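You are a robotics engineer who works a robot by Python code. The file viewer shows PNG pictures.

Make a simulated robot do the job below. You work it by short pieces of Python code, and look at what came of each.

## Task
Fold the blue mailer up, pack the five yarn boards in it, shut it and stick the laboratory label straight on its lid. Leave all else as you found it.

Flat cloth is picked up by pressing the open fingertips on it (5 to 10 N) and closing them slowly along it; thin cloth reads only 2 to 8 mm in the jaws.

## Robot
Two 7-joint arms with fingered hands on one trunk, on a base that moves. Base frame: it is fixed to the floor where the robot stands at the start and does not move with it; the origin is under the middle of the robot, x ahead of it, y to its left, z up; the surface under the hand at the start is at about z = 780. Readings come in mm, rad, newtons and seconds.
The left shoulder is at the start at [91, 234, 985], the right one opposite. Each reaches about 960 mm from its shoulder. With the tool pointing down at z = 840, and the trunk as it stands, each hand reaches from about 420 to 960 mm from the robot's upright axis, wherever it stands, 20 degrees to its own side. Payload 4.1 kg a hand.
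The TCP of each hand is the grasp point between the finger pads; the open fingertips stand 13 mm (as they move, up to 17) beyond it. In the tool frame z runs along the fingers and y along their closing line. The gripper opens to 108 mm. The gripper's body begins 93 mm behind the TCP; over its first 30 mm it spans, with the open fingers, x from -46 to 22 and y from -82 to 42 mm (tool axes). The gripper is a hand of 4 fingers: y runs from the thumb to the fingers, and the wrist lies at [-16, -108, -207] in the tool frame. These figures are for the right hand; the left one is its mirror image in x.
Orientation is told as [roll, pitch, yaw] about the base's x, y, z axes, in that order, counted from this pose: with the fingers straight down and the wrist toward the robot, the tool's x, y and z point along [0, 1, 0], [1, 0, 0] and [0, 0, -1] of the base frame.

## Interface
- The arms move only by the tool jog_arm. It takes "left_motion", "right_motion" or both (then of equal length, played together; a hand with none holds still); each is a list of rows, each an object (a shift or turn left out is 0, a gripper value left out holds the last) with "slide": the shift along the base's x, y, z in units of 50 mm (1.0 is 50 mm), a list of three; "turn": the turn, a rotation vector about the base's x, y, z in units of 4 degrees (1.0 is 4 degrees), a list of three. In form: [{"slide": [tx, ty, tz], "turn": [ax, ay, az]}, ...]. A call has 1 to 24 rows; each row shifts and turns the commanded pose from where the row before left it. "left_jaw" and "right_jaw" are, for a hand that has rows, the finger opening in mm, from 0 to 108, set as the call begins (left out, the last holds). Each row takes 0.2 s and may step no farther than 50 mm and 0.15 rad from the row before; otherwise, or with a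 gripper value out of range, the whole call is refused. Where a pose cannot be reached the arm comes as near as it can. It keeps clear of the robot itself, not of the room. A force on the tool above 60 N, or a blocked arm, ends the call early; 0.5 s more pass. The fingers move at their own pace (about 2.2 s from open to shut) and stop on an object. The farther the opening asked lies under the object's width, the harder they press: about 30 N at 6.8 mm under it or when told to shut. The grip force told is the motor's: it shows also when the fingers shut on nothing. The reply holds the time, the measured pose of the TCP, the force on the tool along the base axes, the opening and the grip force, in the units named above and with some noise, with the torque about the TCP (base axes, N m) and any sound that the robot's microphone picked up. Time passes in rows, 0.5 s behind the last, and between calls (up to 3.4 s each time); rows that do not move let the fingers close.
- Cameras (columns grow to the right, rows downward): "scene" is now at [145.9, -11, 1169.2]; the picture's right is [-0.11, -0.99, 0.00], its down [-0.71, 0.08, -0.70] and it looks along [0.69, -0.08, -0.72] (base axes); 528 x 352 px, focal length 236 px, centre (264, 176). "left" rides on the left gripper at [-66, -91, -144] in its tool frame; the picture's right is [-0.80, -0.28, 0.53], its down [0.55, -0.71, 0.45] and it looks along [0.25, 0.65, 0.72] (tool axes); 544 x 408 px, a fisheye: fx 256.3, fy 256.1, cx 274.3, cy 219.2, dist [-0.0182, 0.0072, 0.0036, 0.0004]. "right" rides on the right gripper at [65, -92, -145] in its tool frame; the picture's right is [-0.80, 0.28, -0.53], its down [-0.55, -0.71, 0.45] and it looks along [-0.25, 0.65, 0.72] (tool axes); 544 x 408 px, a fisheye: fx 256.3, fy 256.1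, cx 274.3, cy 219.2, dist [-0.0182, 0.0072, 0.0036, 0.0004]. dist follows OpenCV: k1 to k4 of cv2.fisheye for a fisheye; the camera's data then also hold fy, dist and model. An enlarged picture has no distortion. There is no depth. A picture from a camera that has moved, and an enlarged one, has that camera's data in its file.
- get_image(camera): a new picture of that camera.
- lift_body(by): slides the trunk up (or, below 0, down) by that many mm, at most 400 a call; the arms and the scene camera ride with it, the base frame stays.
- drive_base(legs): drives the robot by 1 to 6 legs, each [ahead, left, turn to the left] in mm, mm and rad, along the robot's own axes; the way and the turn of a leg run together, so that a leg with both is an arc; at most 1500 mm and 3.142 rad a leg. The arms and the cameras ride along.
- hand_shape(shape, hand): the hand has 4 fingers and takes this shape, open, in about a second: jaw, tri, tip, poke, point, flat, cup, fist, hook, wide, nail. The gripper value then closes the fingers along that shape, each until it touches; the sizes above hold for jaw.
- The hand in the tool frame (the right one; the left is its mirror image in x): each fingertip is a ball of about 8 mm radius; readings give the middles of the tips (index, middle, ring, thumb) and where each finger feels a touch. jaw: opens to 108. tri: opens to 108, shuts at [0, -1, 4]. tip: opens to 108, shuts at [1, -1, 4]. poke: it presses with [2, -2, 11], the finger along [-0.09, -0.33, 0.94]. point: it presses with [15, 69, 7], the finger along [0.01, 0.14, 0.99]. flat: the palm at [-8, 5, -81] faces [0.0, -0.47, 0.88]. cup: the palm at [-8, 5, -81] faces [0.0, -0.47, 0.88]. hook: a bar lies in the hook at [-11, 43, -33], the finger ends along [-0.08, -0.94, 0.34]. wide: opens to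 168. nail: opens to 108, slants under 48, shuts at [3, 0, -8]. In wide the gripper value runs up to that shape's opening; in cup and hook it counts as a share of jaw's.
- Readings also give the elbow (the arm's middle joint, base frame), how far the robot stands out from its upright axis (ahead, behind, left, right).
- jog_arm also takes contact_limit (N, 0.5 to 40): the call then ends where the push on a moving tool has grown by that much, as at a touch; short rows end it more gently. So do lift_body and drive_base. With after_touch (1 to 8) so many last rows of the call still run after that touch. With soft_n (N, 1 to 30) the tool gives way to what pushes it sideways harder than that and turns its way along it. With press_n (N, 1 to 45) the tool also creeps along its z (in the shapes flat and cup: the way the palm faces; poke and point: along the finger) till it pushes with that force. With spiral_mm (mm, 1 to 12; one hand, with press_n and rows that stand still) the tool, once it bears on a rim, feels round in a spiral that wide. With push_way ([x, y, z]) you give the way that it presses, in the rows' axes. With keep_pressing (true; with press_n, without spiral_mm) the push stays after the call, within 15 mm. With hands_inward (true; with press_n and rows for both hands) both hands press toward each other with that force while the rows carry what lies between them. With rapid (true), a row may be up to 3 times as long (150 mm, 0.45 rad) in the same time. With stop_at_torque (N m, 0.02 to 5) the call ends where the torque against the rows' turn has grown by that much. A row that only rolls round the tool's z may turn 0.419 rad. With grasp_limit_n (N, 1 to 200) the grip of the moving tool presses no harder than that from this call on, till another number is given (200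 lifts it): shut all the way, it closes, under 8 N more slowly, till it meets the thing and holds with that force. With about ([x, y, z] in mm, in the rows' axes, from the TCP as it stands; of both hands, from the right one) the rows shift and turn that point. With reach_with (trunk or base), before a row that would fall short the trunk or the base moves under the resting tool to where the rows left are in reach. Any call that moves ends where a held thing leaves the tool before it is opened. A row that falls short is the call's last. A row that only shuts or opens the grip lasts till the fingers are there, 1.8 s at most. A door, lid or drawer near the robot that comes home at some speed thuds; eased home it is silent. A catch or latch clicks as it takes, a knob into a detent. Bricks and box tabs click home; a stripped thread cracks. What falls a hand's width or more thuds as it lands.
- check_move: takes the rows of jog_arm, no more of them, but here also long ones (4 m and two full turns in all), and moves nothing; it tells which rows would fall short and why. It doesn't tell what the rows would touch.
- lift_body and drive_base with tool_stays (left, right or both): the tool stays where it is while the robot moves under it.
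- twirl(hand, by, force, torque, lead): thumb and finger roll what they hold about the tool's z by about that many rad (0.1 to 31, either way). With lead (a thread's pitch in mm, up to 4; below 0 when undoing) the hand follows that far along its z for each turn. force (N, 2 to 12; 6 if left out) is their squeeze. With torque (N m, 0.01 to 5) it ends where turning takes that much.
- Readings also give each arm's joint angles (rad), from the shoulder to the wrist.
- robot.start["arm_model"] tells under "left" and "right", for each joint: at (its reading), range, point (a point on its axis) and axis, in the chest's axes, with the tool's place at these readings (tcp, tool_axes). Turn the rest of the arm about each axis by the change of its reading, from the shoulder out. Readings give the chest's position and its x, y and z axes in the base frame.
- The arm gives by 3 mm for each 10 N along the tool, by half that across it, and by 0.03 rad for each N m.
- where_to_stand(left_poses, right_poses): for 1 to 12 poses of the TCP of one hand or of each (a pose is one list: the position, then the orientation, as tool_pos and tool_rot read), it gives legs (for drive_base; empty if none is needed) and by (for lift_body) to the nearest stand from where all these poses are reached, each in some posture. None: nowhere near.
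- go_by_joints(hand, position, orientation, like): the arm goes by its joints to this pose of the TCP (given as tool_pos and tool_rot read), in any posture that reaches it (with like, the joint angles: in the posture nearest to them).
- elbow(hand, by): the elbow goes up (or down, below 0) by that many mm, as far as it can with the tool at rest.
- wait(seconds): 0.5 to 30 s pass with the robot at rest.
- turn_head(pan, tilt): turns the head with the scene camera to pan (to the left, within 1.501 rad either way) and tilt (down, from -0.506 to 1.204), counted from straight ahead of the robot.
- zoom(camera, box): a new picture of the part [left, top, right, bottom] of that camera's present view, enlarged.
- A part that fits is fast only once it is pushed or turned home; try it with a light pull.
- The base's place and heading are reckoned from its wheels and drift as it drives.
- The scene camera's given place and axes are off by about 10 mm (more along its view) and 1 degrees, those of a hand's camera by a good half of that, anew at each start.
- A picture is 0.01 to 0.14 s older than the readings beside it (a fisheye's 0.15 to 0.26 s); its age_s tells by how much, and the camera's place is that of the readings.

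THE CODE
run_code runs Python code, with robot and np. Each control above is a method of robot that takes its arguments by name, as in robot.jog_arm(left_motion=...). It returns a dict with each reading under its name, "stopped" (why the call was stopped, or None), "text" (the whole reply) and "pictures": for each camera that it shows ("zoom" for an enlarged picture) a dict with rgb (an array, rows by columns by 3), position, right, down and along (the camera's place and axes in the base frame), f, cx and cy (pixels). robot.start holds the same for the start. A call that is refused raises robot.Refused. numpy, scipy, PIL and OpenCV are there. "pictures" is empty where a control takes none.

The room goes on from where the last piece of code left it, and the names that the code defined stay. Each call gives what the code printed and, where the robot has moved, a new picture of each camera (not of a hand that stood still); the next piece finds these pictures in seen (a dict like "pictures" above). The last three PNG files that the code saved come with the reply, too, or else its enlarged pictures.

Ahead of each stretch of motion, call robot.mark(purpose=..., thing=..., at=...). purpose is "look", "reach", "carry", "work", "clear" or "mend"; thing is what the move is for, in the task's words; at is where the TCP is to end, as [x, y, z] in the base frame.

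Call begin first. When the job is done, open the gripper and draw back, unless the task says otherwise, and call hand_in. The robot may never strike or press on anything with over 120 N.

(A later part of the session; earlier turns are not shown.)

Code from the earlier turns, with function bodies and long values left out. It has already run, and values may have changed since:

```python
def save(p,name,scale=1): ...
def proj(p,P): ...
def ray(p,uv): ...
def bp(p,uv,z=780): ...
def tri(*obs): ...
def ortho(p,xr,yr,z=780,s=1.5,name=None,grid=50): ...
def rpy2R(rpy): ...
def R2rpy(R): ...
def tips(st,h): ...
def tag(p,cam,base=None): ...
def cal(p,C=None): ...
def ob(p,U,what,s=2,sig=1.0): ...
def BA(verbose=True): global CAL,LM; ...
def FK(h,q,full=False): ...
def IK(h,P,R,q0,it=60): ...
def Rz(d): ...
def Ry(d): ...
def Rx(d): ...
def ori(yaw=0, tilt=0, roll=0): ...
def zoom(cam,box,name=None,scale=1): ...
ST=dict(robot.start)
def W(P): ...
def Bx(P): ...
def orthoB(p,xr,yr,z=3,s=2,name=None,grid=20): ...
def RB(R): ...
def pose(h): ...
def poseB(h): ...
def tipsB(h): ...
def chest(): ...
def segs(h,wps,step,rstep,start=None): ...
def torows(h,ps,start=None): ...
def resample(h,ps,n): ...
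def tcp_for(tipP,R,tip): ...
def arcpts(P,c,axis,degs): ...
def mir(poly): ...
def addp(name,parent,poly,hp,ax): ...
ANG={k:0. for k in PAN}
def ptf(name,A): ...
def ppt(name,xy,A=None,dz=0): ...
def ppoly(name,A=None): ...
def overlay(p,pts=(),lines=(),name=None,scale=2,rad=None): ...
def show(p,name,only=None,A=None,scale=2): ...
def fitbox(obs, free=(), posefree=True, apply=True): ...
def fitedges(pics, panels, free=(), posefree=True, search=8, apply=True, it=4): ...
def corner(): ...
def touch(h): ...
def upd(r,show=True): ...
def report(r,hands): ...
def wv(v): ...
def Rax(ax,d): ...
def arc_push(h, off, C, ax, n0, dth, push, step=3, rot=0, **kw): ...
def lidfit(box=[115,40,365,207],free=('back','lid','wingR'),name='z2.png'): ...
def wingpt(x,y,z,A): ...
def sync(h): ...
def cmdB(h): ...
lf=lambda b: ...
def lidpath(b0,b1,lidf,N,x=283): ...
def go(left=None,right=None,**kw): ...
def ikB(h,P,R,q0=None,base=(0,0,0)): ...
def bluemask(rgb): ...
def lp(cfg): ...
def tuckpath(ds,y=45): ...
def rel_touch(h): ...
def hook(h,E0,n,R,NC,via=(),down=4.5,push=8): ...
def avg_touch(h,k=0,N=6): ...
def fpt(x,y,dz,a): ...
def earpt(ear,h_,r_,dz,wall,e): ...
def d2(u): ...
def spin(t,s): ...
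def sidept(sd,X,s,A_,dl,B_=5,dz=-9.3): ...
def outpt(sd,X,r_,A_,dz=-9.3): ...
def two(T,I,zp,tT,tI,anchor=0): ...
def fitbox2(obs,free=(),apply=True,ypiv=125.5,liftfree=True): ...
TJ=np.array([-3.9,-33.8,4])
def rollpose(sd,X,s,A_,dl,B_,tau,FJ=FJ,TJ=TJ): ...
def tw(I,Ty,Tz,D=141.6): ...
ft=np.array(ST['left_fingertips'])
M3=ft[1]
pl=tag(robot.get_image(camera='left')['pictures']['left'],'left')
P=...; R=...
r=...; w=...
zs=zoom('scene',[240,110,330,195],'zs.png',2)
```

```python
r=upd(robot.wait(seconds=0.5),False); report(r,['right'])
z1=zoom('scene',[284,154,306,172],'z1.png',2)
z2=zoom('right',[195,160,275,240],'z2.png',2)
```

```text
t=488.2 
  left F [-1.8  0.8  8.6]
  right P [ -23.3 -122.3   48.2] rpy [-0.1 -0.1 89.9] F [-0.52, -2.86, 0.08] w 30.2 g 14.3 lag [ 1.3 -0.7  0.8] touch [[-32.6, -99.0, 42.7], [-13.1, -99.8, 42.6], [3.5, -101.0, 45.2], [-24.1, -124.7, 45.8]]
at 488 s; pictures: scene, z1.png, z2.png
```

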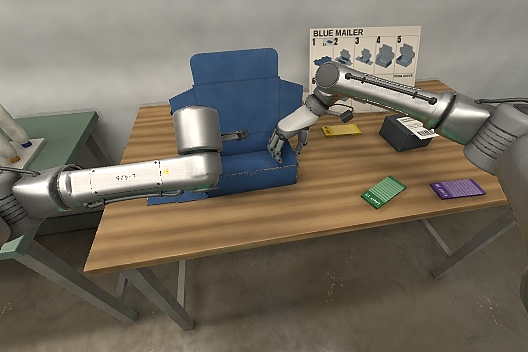

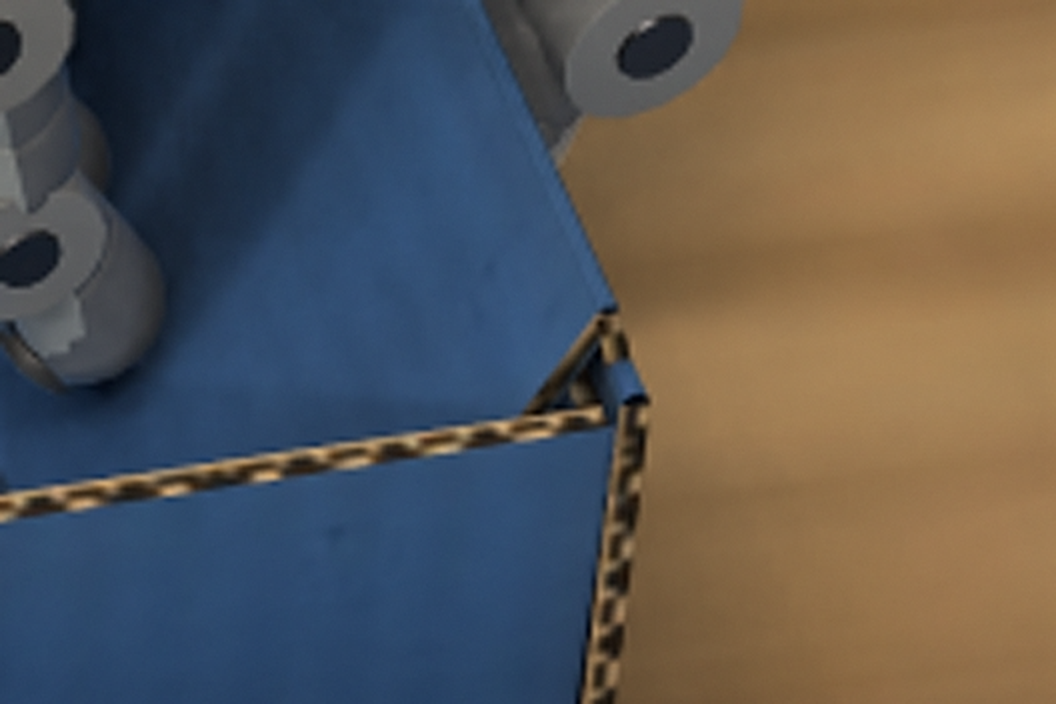

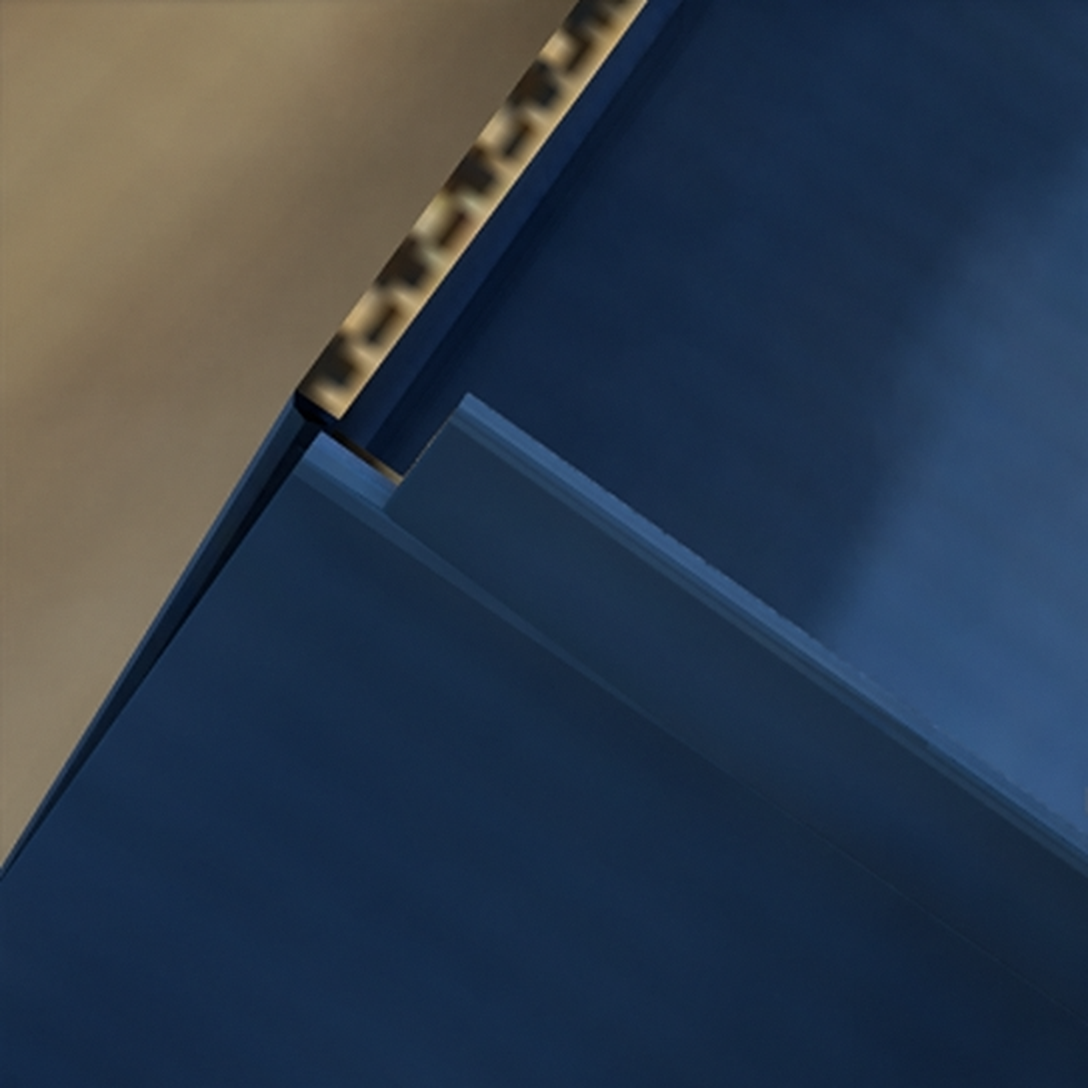

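```python
sync('right'); P,R=cmdB('right'); Tt=np.array(ST['right_fingertips'])[3]; T0=P+R@Tt
R1=ori(90,-7)
r=go(right=[(tcp_for(T0+[0,-0.5,-9],R1,Tt),R1,2)],hold=8,right_jaw=0,grasp_limit_n=24,press_n=28,push_way=[0,0,-1],keep_pressing=True)
print(r['text'][-300:])
print(tipsB('right'),ST['right_fingertips'])
z1=zoom('scene',[274,144,316,178],'z1.png',2)
zl=zoom('left',[420,70,544,260],'zl.png',2)
```

```text
t=491.7 stopped in row 14 (left hand): the held thing left the tool; the commanded pose is now the measured one
  left F [-1.1  0.3  8.3]
  right P [ -19.6 -126.1   25. ] rpy [-0.3  6.3 89.8] F [-1.87, -11.22, 20.94] w 19.5 g 24.1 lag [ 0.3  1.4 -6.1] touch [[-27.7, -109.9, 19.3], [-10.8, -110.8, 18.6], [6.8, -111.4, 22.7], [-21.6, -122.0, 25.0]]
nds out: [738.0, 289.0, 443.0, 522.0]
chest position: [23.5, 515.3, 1090.9]
chest axes: [[0.9125, -0.409, -0.0033], [0.409, 0.9125, 0.0011], [0.0025, -0.0023, 1.0]]
head pan, tilt: [-0.115, 0.794]
stopped in row 14 (left hand): the held thing left the tool; the commanded pose is now the measured one
[[ -27.5 -105.4   19.8]
 [ -10.1 -104.8   19.5]
 [   7.7 -104.7   22.8]
 [ -21.9 -126.9   25.1]] [[8.0, 21.1, 2.9], [-9.4, 21.8, 3.2], [-27.3, 21.6, 0.0], [2.3, -0.8, 0.0]]
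at 492 s; pictures: scene, right, z1.png, zl.png
```

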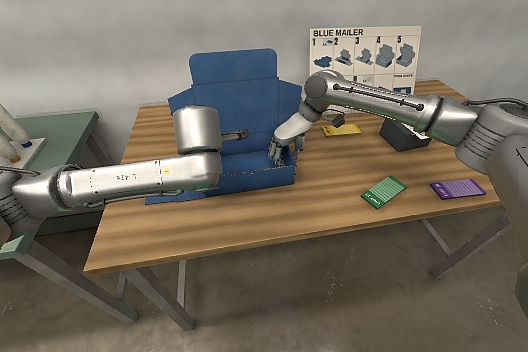

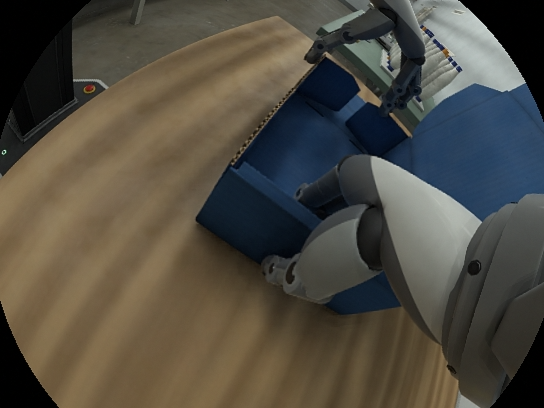

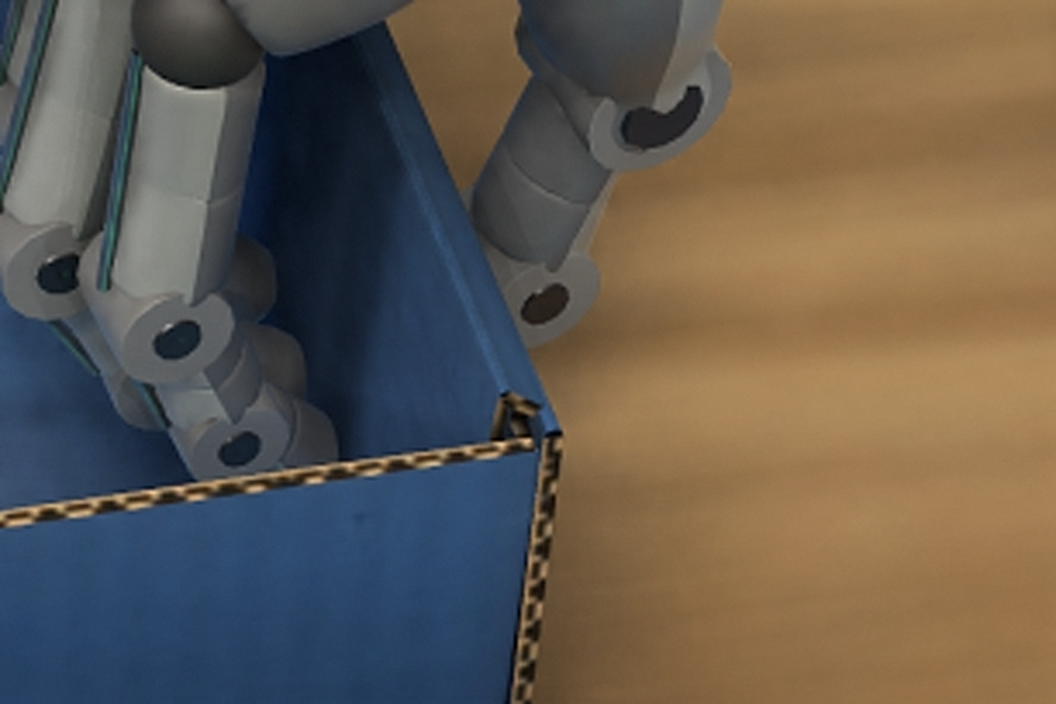

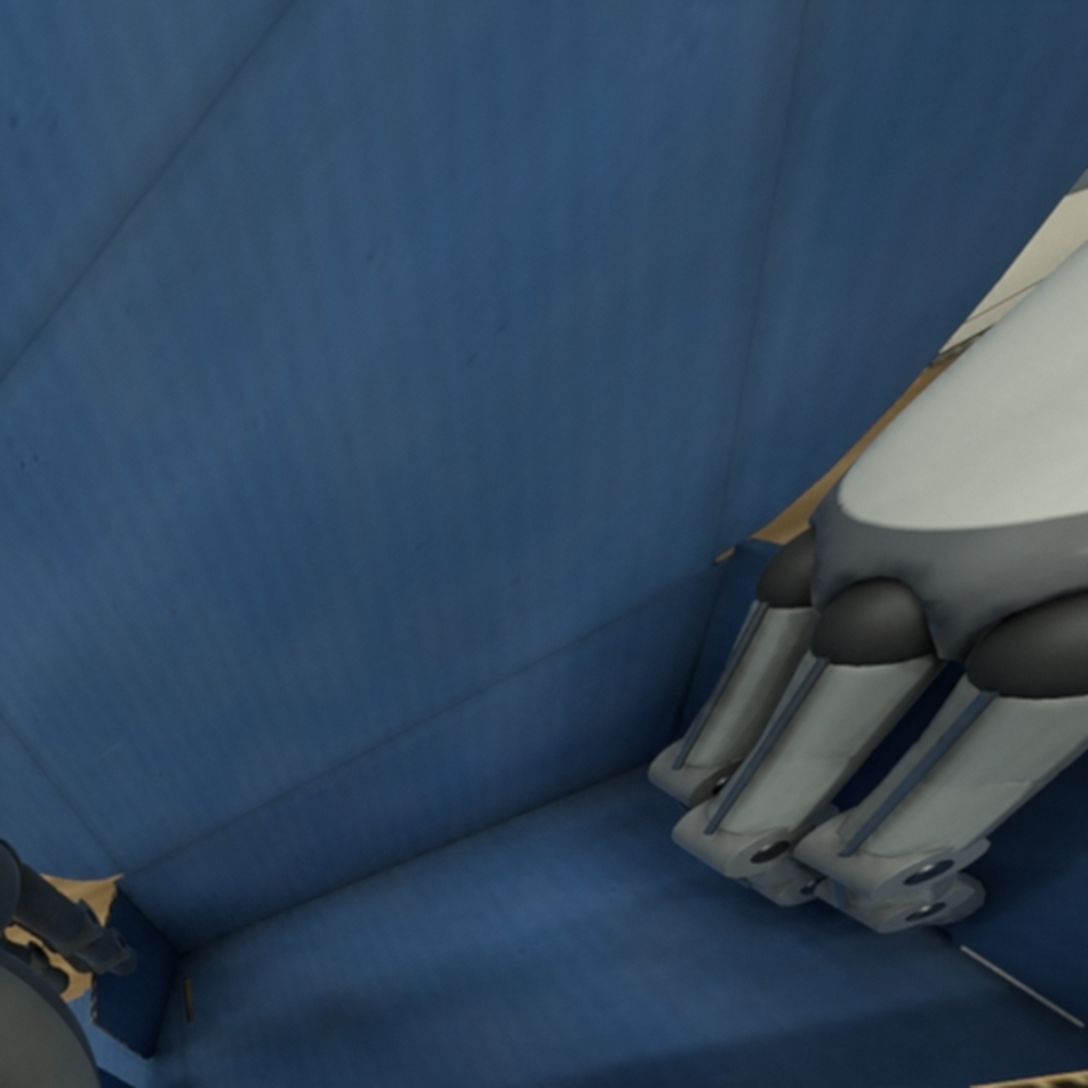

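```python
print([l for l in r['text'].split('\n') if 'sound' in l or 'click' in l], [k for k in r if 'sound' in k or 'hear' in k])
r=upd(robot.wait(seconds=0.5),False); report(r,['right','left']); print(ST['right_fingertips'])
z1=zoom('left',[490,205,544,275],'z1.png',2)
z2=zoom('right',[190,130,310,250],'z2.png',2)
```

```text
[] []
t=492.2 
  left P [-29.3 116.6  76.2] rpy [-0.2 -6.  14.1] F [-1.05, 0.46, 9.06] w 116.8 g 4.5 lag [-0.1  1.4 -4.1] touch [None, [36.0, 138.7, 72.6], None, None]
  right P [ -19.8 -126.2   25.1] rpy [-0.3  6.3 89.8] F [-0.14, -3.7, 2.89] w 19.1 g 23.6 lag [ 0.5  1.4 -6.2] touch [[-27.7, -110.8, 20.5], [-9.3, -110.3, 20.1], [6.8, -111.4, 22.3], [-21.4, -122.3, 24.5]]
[[8.0, 21.1, 2.9], [-9.8, 21.8, 2.9], [-27.3, 21.6, 0.0], [2.4, -1.1, 1.5]]
at 492 s; pictures: scene, z1.png, z2.png
```

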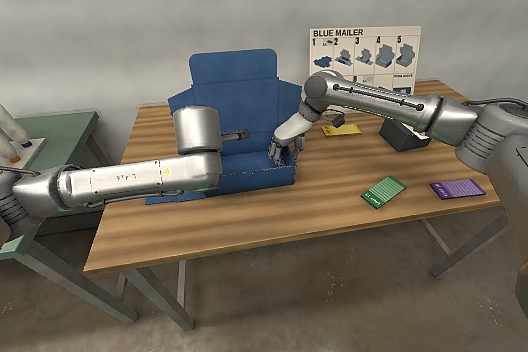

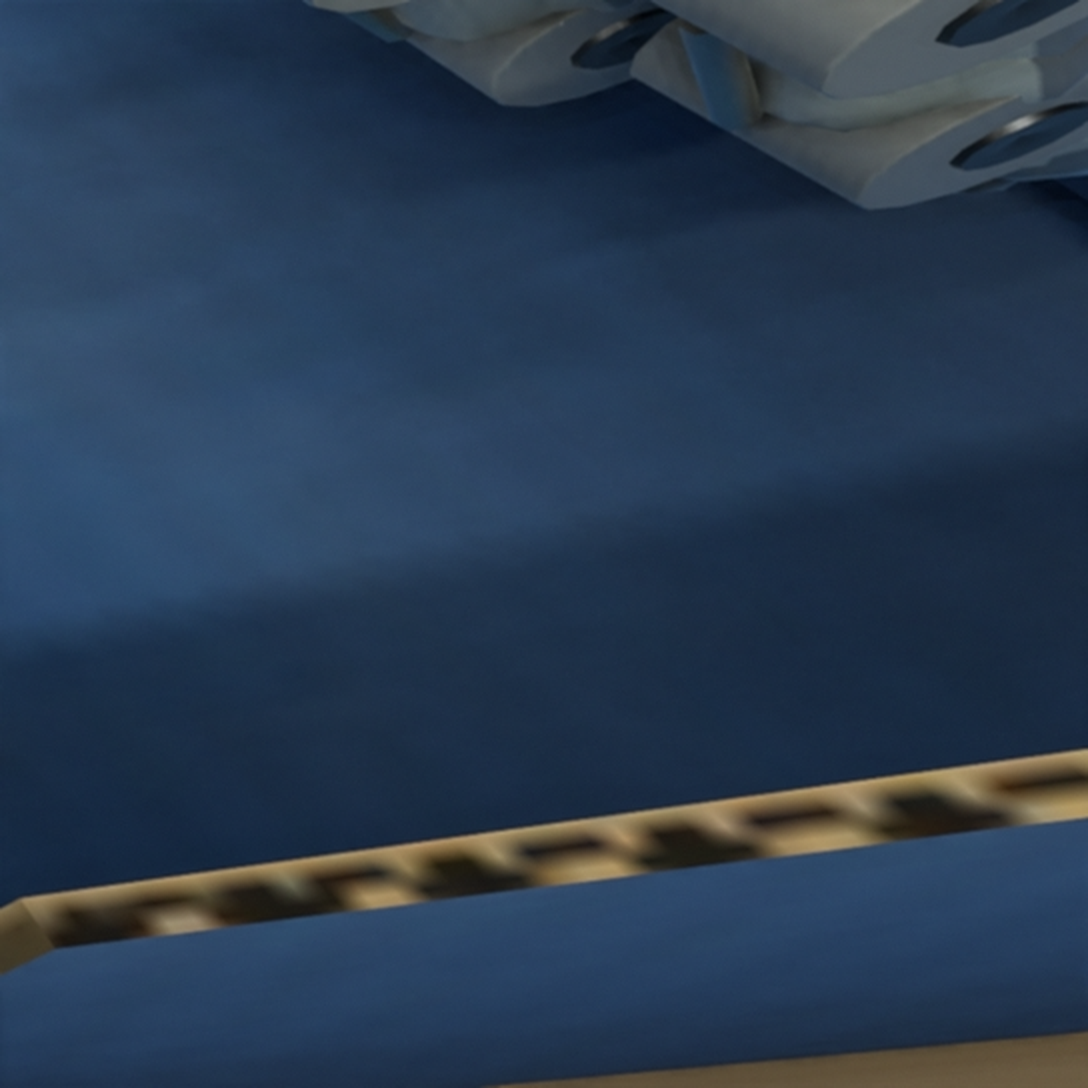

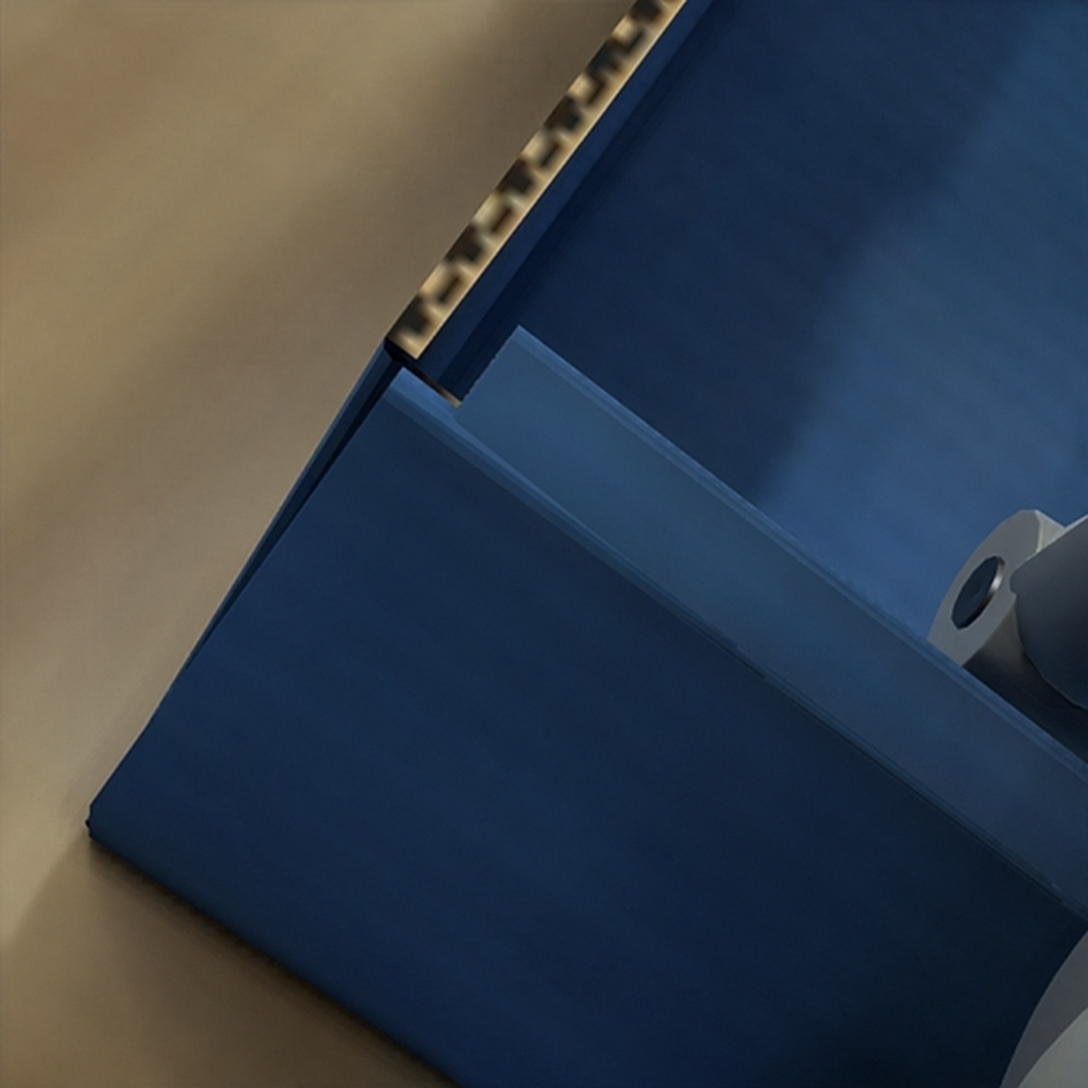

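```python
pl=tag(robot.get_image(camera='left')['pictures']['left'],'left')
uv=proj(cal(pl),W([-43,-113,4])); print(uv)
z1=zoom('left',[int(uv[0]-30),int(uv[1]-30),min(544,int(uv[0]+30)),int(uv[1]+30)],'z1.png',2)
ps=tag(robot.get_image(camera='scene')['pictures']['scene'],'scene')
uv=proj(cal(ps),W([43,-113,4])); print(uv)
z2=zoom('scene',[int(uv[0]-22),int(uv[1]-15),int(uv[0]+22),int(uv[1]+15)],'z2.png',2)
```

```text
[555.2 219.4]
[280. 155.]
at 492 s; pictures: z1.png, z2.png
```

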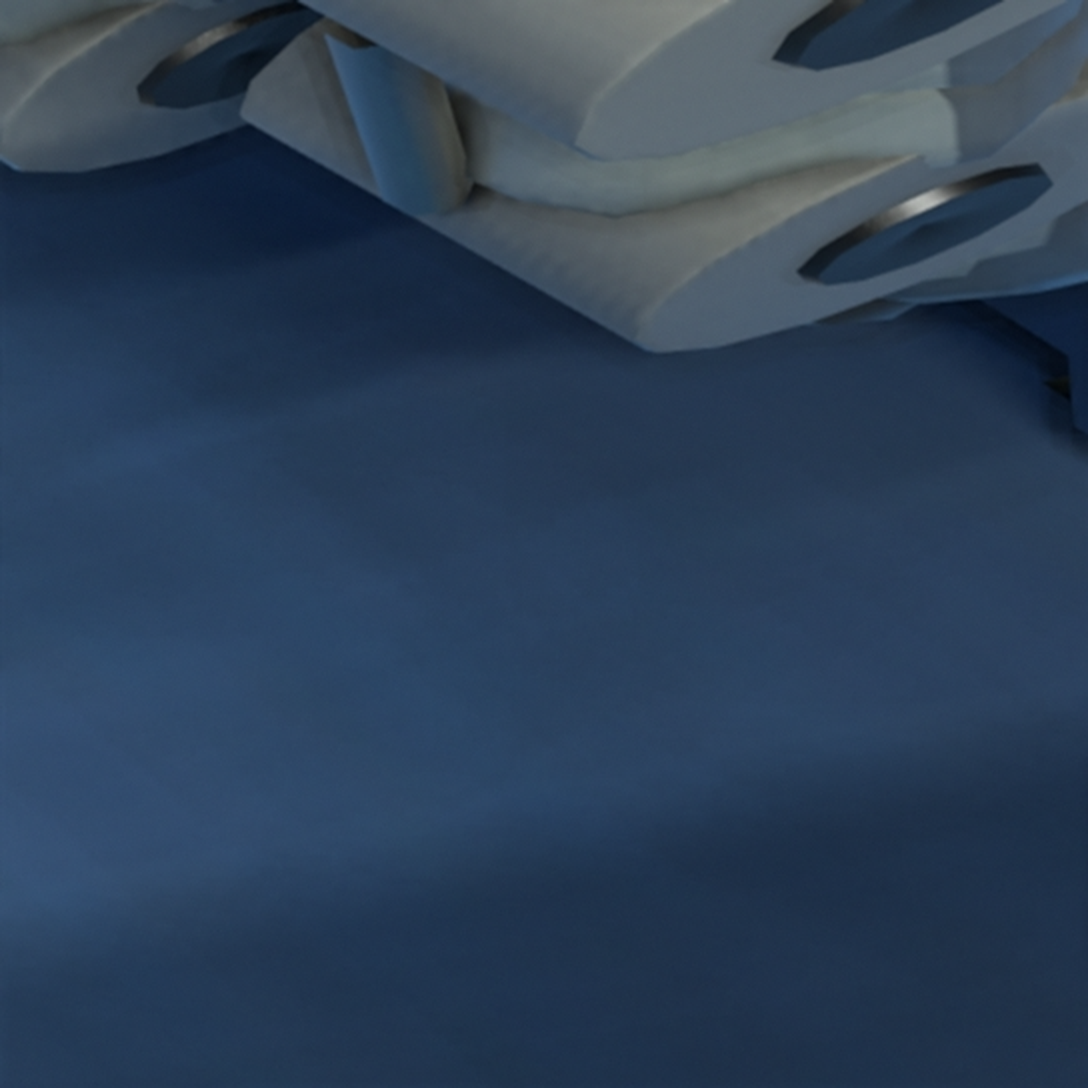

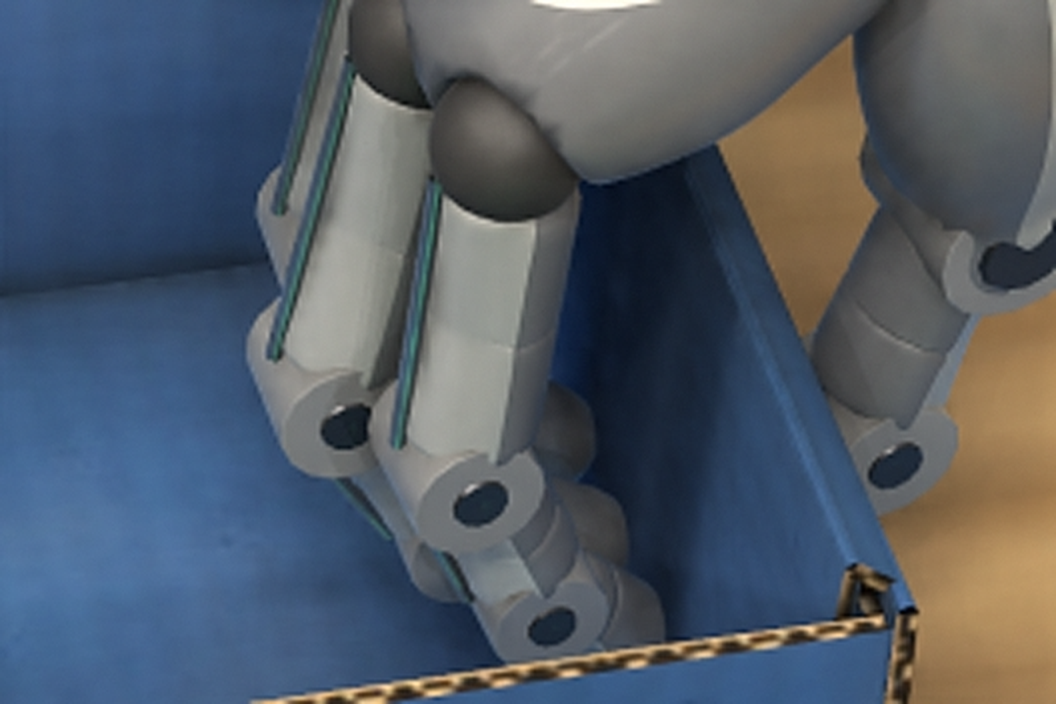

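```python
z1=zoom('left',[536,185,544,245],'z1.png',2)
```

```text
at 492 s; pictures: z1.png
```

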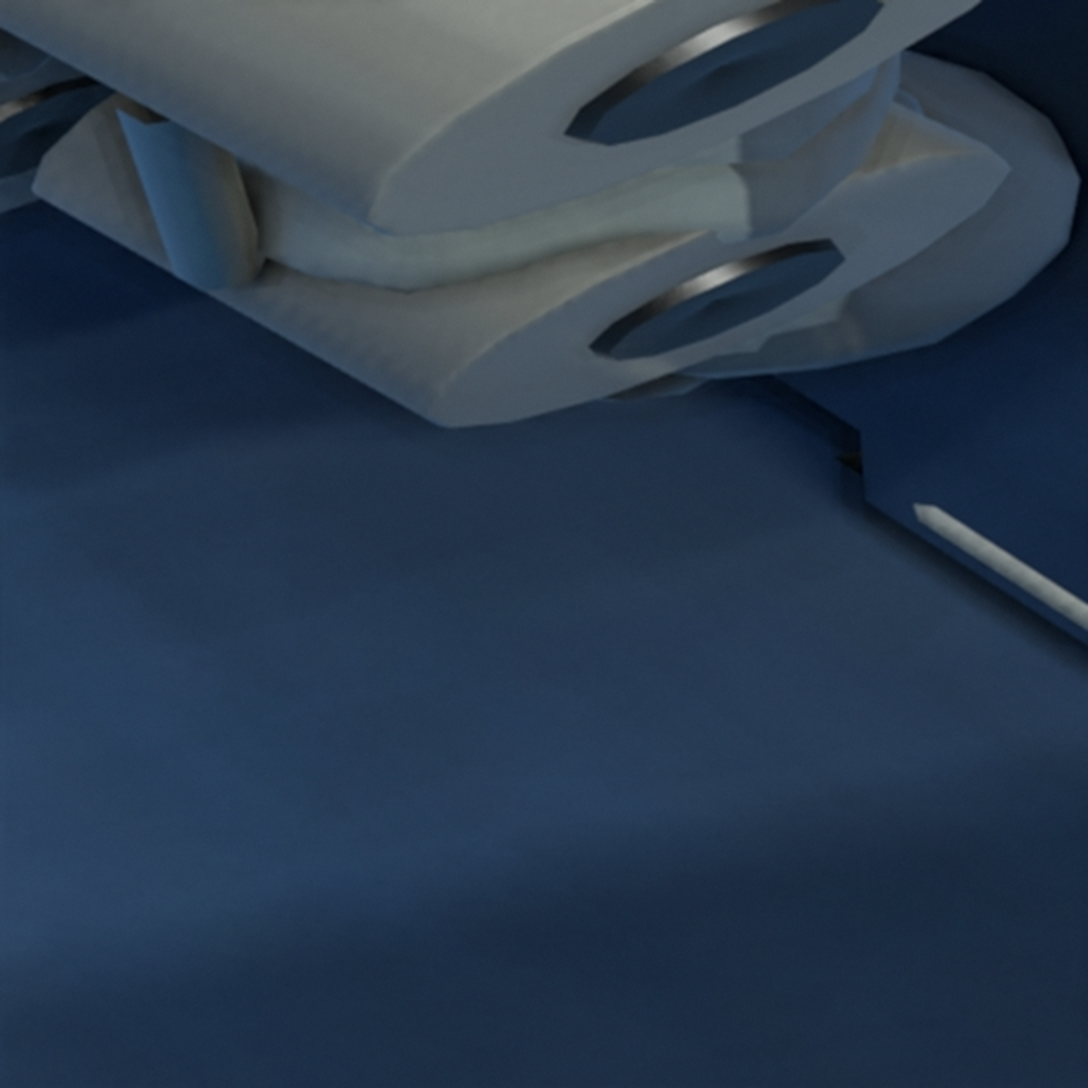

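```python
sync('left'); P,R=cmdB('left')
PK=np.array([-2,-2,11.])
Rk=ori(-15,22)
w=[(P+[-3,0,14],R,7),((-40,80,125),ori(5,10),25),((-60,0,135),ori(-10,18),35)]
print(ikB('left',tcp_for((-66,-116,85),Rk,PK),Rk))
robot.mark(purpose='reach',thing='top of the right side wall',at=W(tcp_for((-66,-116,85),Rk,PK)).tolist())
r=go(left=w,left_jaw=124,grasp_limit_n=200)
r=upd(robot.hand_shape(shape='poke',hand='left'),False); sync('left'); print(ST['left_fingertips'])
r=go(left=[(tcp_for((-70,-85,112),Rk,PK),Rk,30)])
pl=tag(robot.get_image(camera='left')['pictures']['left'],'left'); ANG.update(spineR=55,inR=121,outR=90,back=88); show(pl,'l.png',only=['base','front','back','inR','outR'])
p=tag(robot.get_image(camera='right')['pictures']['right'],'right'); show(p,'r.png',only=['base','front','back','inR','outR'])
```

```text
(array([ 1.3,  0.3, -1.4,  1.9,  0.3, -1.6,  1.7]), 'err 0/0 margin 0.41(j6) elbow [-180.  283.  232.] wrist [-235.  -52.  247.]')
t=495.3 
  left P [-60.4   1.1 132.6] rpy [  0.1 -16.9 -10. ] F [1.11, -0.79, -0.2] w 118.8 g 0.1 lag [ 0.4 -1.1  2.4] touch None
  right F [ 0.1 -1.1  4. ]
[[-3.2, 3.9, 4.3], [10.2, -3.6, -49.3], [26.6, -7.5, -56.3], [-6.2, -1.0, -42.7]]
t=498.0 
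  left P [-72.7 -82.9 123.6] rpy [  0.3 -21.7 -15.3] F [-0.19, -0.38, -1.1] w 0.0 g 0.0 lag [ 1.   0.5 -0.7] touch None
  right F [ 0.1 -0.8  3.9]
at 498 s; pictures: scene, left, l.png, r.png
```

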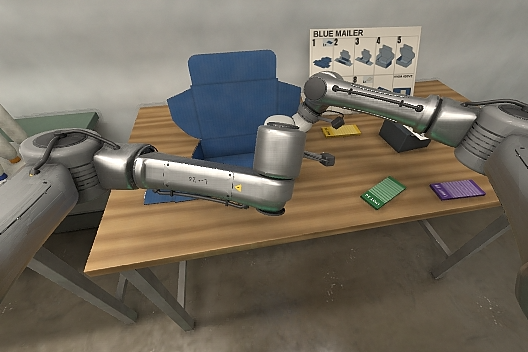

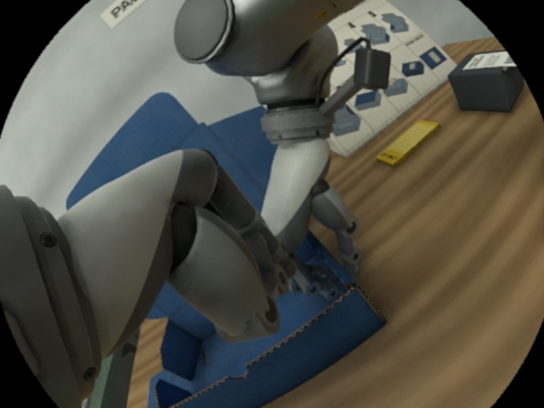

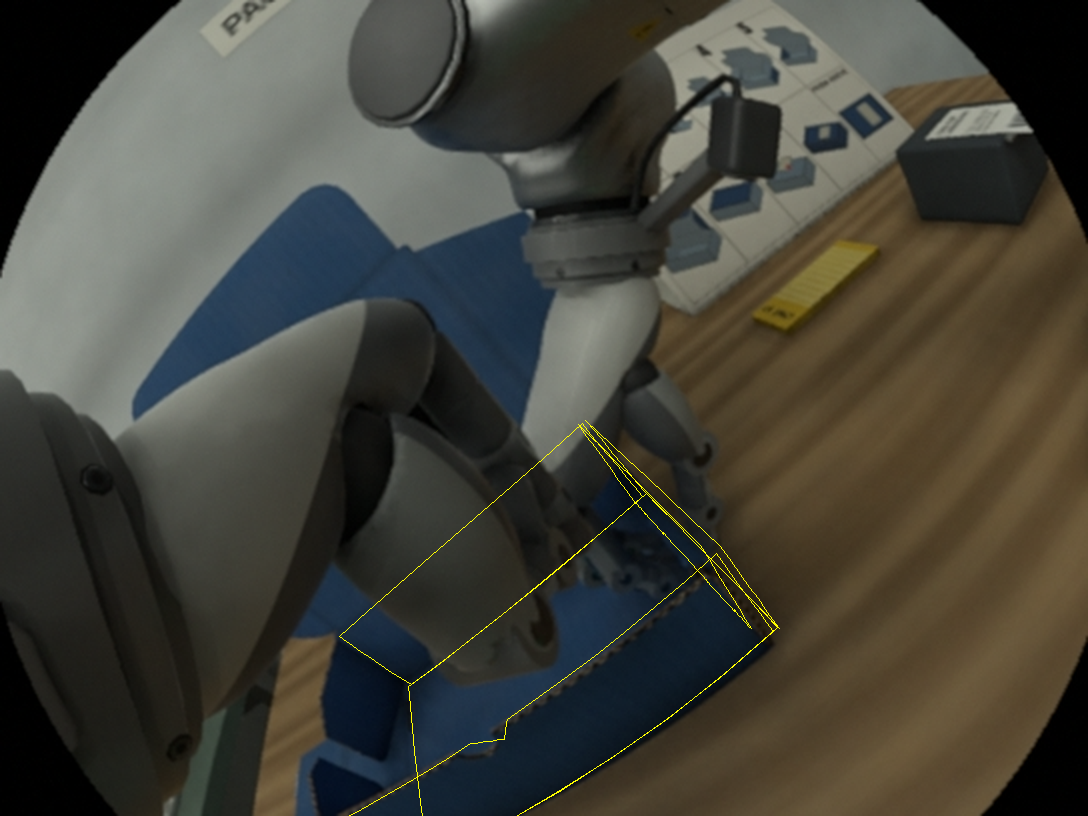

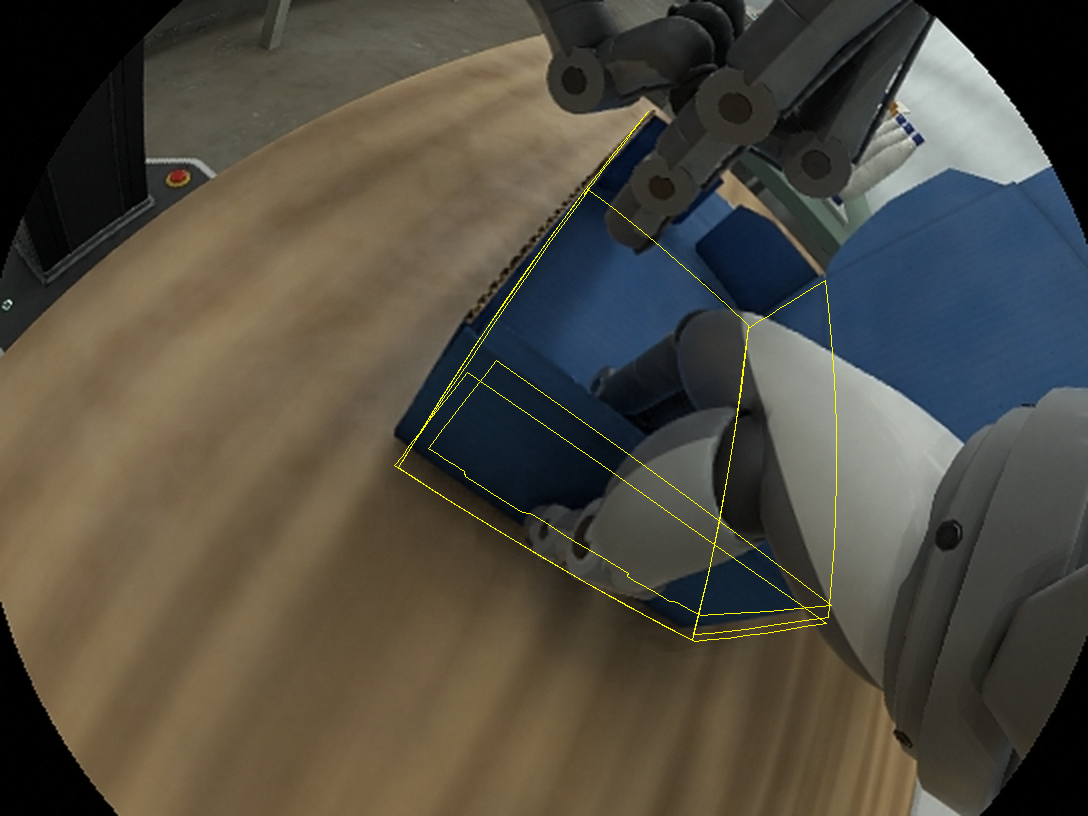

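```python
z2=zoom('right',[185,130,305,250],'z2.png',2)
z1=zoom('left',[320,250,400,330],'z1.png',2)
r=upd(robot.wait(seconds=0.5),False); print(tipsB('left'),tipsB('right'),touch('right'))
```

```text
[[-72.7 -85.9 120.8]
 [-92.2 -66.9 169.9]
 [-94.3 -48.7 175.8]
 [-92.7 -83.3 163.1]] [[ -27.  -102.8   19. ]
 [ -11.9 -102.1   18.9]
 [   7.3 -102.1   21.7]
 [ -22.7 -122.7   23.9]] [[-27.6, -108.6, 19.0], [-11.1, -107.8, 20.0], [7.2, -108.7, 23.1], [-23.0, -117.3, 24.2]]
at 498 s; pictures: scene, z2.png, z1.png
```

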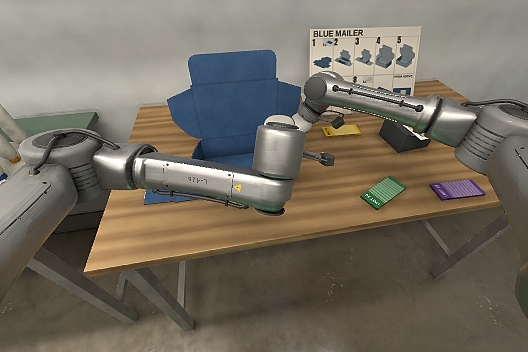

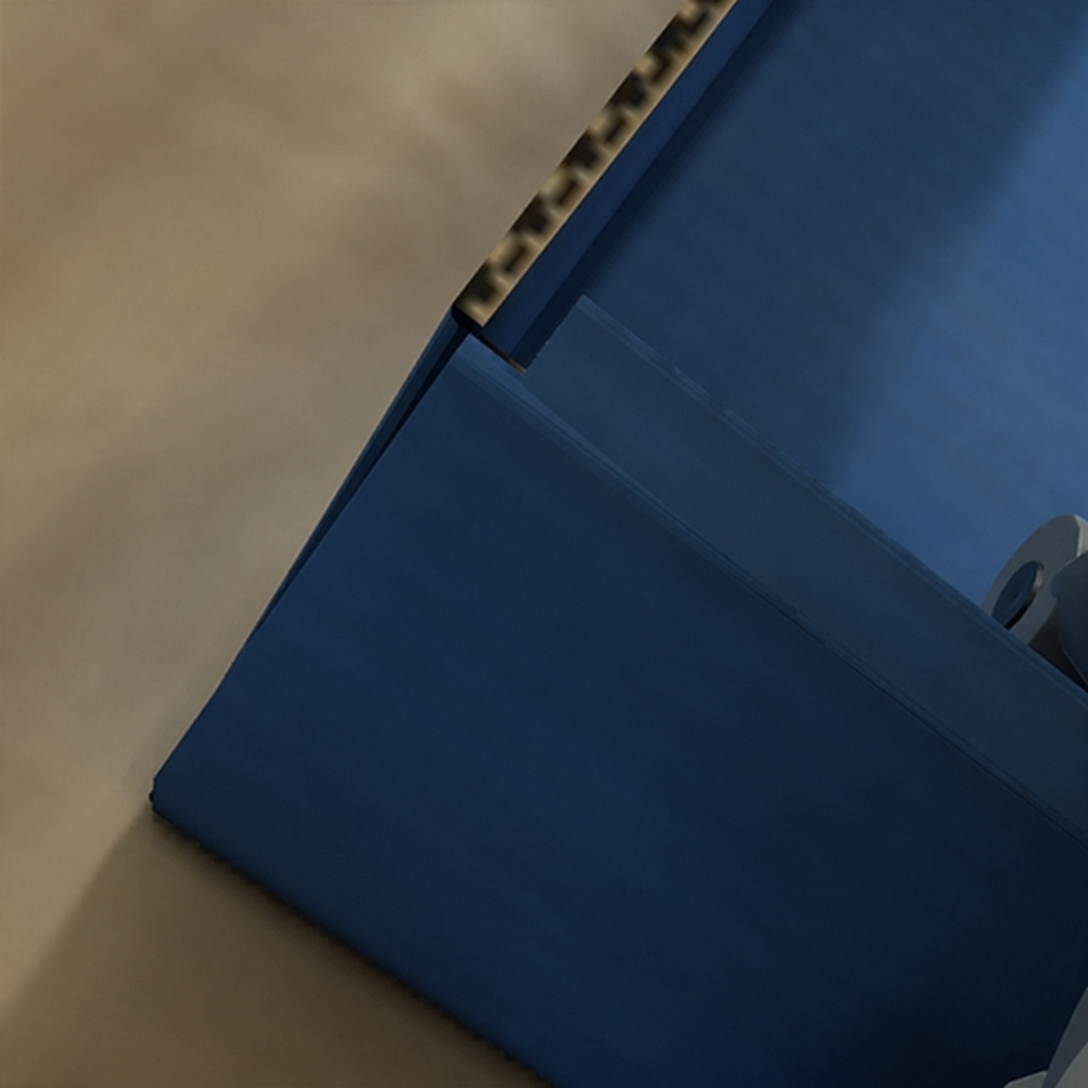

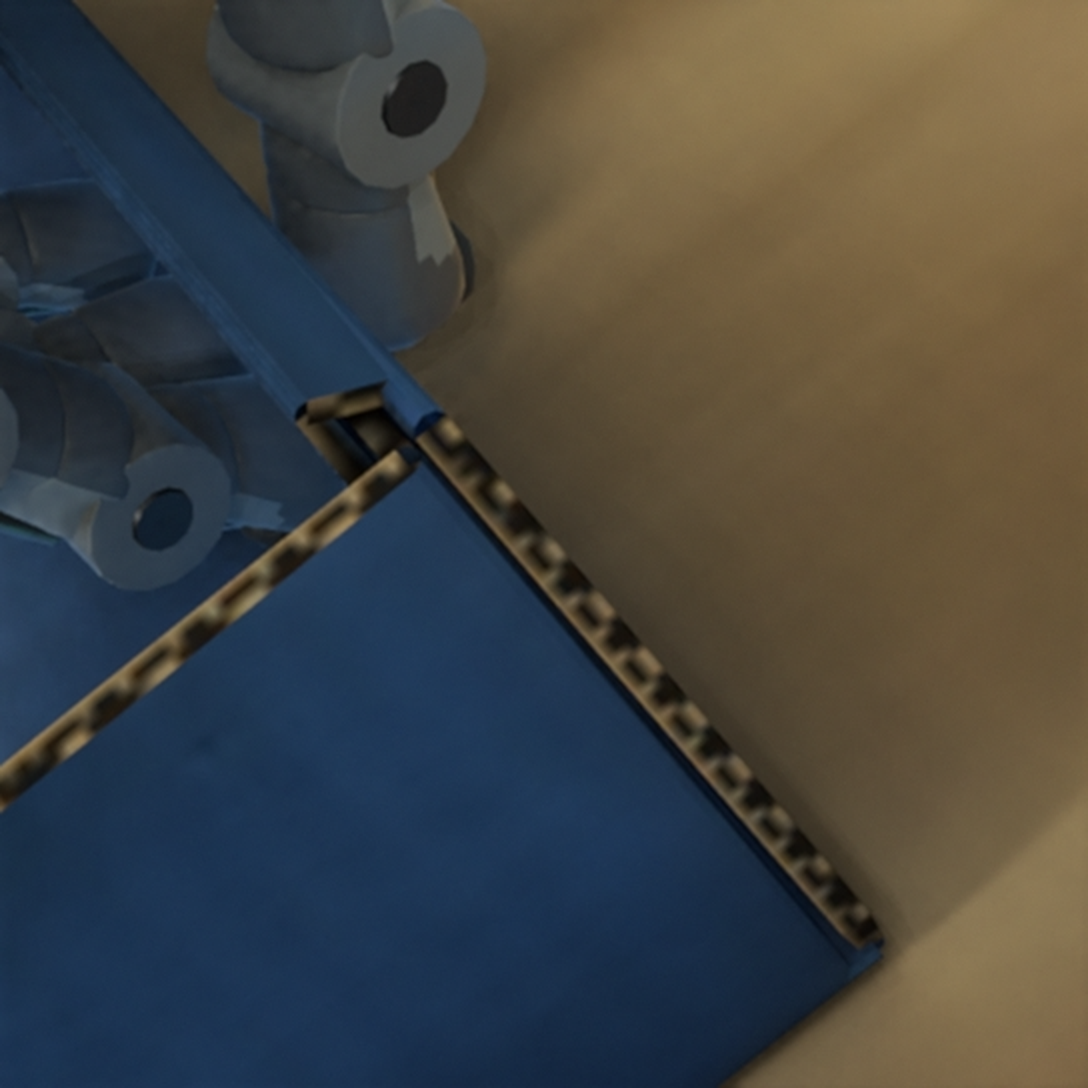

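```python
obs=[(z1,(432,425),'outR',(-83,-202.5)),(z1,(870,945),'outR',(-83,-125.5)),(z1,(405,462),'front',(-158.3,-122.3)),(z1,(305,413),'inR',(-78.5,-209.3)),
(z2,(462,350),'outR',(-83,-202.5)),(z2,(160,795),'outR',(-83,-125.5)),(z2,(583,300),'inR',(-78.5,-209.3)),(z2,(470,313),'front',(-158.3,-122.3)),(p,(825,277),'back',(158,122.3)),(p,(697,626),'outR',(83,-125.5)),(pl,(333,637),'back',(158,122.3))]
fitbox2(obs,free=['front','back','outR','spineR'],liftfree=False)
Cp=ppt('inR',(-64,-209.3)); print('C',Cp,touch('right'))
ft=np.array(ST['left_fingertips']); IP=ft[0]
b=np.array([-64,Cp[1]-0.5,Cp[2]+9.5])
robot.mark(purpose='work',thing='top of the right side wall',at=W(tcp_for(b,Rk,IP)).tolist())
sync('left')
r=go(left=[(tcp_for(b+[0,0,9],Rk,IP),Rk,14),(tcp_for(b+[0,0,-5],Rk,IP),Rk,2.5)],contact_limit=3)
print(tipsB('left')[0])
```

```text
shift [-4.15, 8.32, -0.86] lift 0.02 {'front': 88.1, 'back': 84.7, 'outR': 90.0, 'spineR': 56.7} res [6.8, 11.5, 7.6, 5.3, 13.1, 11.8, 16.2, 11.4, 0.5, 3.7, 1.3]
C [ -64.  -119.9   83. ] [[-21.7, -117.3, 19.0], [-5.2, -116.3, 20.0], [13.1, -116.9, 23.1], [-17.0, -125.9, 24.2]]
t=501.8 stopped in row 9 (left hand): the force on the tool changed by as much as was asked; the commanded pose now lies on the row's line, as far along as the tool got
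  left P [ -64.2 -115.4   91.4] rpy [  0.1 -22.2 -14.8] F [-0.5, -0.7, 1.2] w 0.0 g 0.0 lag [0. 0. 0.] touch [[-63.0, -117.3, 81.4], None, None, None]
  right F [-0.  -0.2  1.9]
[ -63.1 -117.8   89.5]
at 502 s; pictures: scene, left
```

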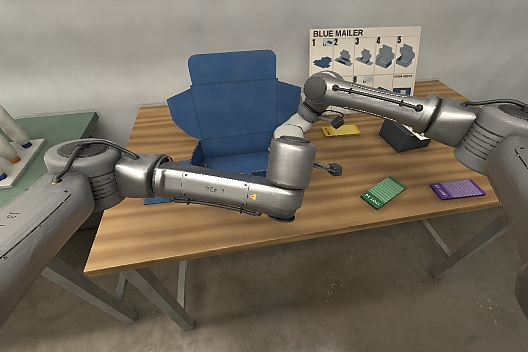

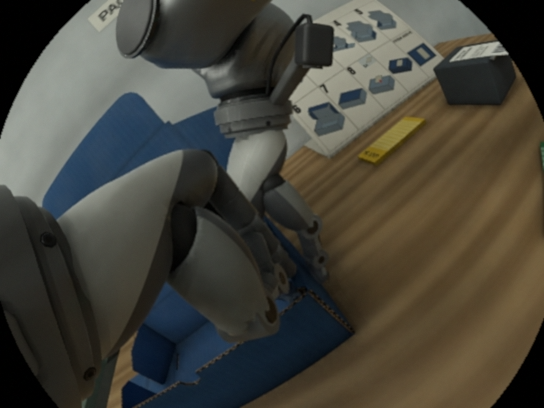

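```python
sync('right'); Pr,Rr=poseB('right'); P,R=cmdB('left')
r=go(left=[(P+[0,0,-4],R,2)],hold=4,press_n=20,push_way=[0,0,-1],keep_pressing=True)
print(tipsB('left')[0])
r=go(right=[(Pr,Rr)],hold=5,right_jaw=0,grasp_limit_n=4); print(poseB('left')[0])
r=go(right=[(Pr,Rr)],hold=5,right_jaw=0,grasp_limit_n=16); print(poseB('left')[0],ST['right_fingertips'])
z1=zoom('left',[270,255,350,335],'z1.png',2)
z2=zoom('right',[185,130,305,250],'z2.png',2)
```

```text
t=503.5 
  left P [ -65.1 -117.4   91.4] rpy [ -0.1 -23.  -14.7] F [-2.18, 1.92, 20.48] w 0.0 g 0.1 lag [ 1.5 -0.6 -5.8] touch [[-56.6, -119.3, 82.7], None, None, None]
  right F [ 2.3 -0.9  0.1]
[ -62.6 -119.5   88.1]
t=505.2 
  left F [-0.9  1.1 18.5]
  right P [ -15.4 -132.5   25.9] rpy [-0.2  6.3 90.7] F [1.22, 1.18, 0.12] w 12.6 g 3.8 lag [ 1.6  1.  -1.1] touch [[-23.4, -116.9, 20.5], None, [12.1, -118.2, 23.4], [-17.7, -126.9, 23.1]]
[ -64.4 -116.1   90.5]
t=507.7 
  left F [-0.8  1.  19.1]
  right P [ -15.1 -132.9   25.6] rpy [-0.2  6.2 90.7] F [0.89, 1.23, 0.02] w 12.9 g 16.0 lag [ 1.3  1.4 -0.8] touch [[-23.2, -118.1, 20.4], [-6.0, -118.6, 20.1], [11.4, -118.6, 23.0], [-16.9, -127.1, 24.8]]
[ -64.1 -116.3   90. ] [[8.7, 21.0, 4.0], [-8.8, 20.4, 4.1], [-27.1, 20.3, 0.9], [3.0, -0.2, 0.6]]
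at 508 s; pictures: scene, left, z1.png, z2.png
```

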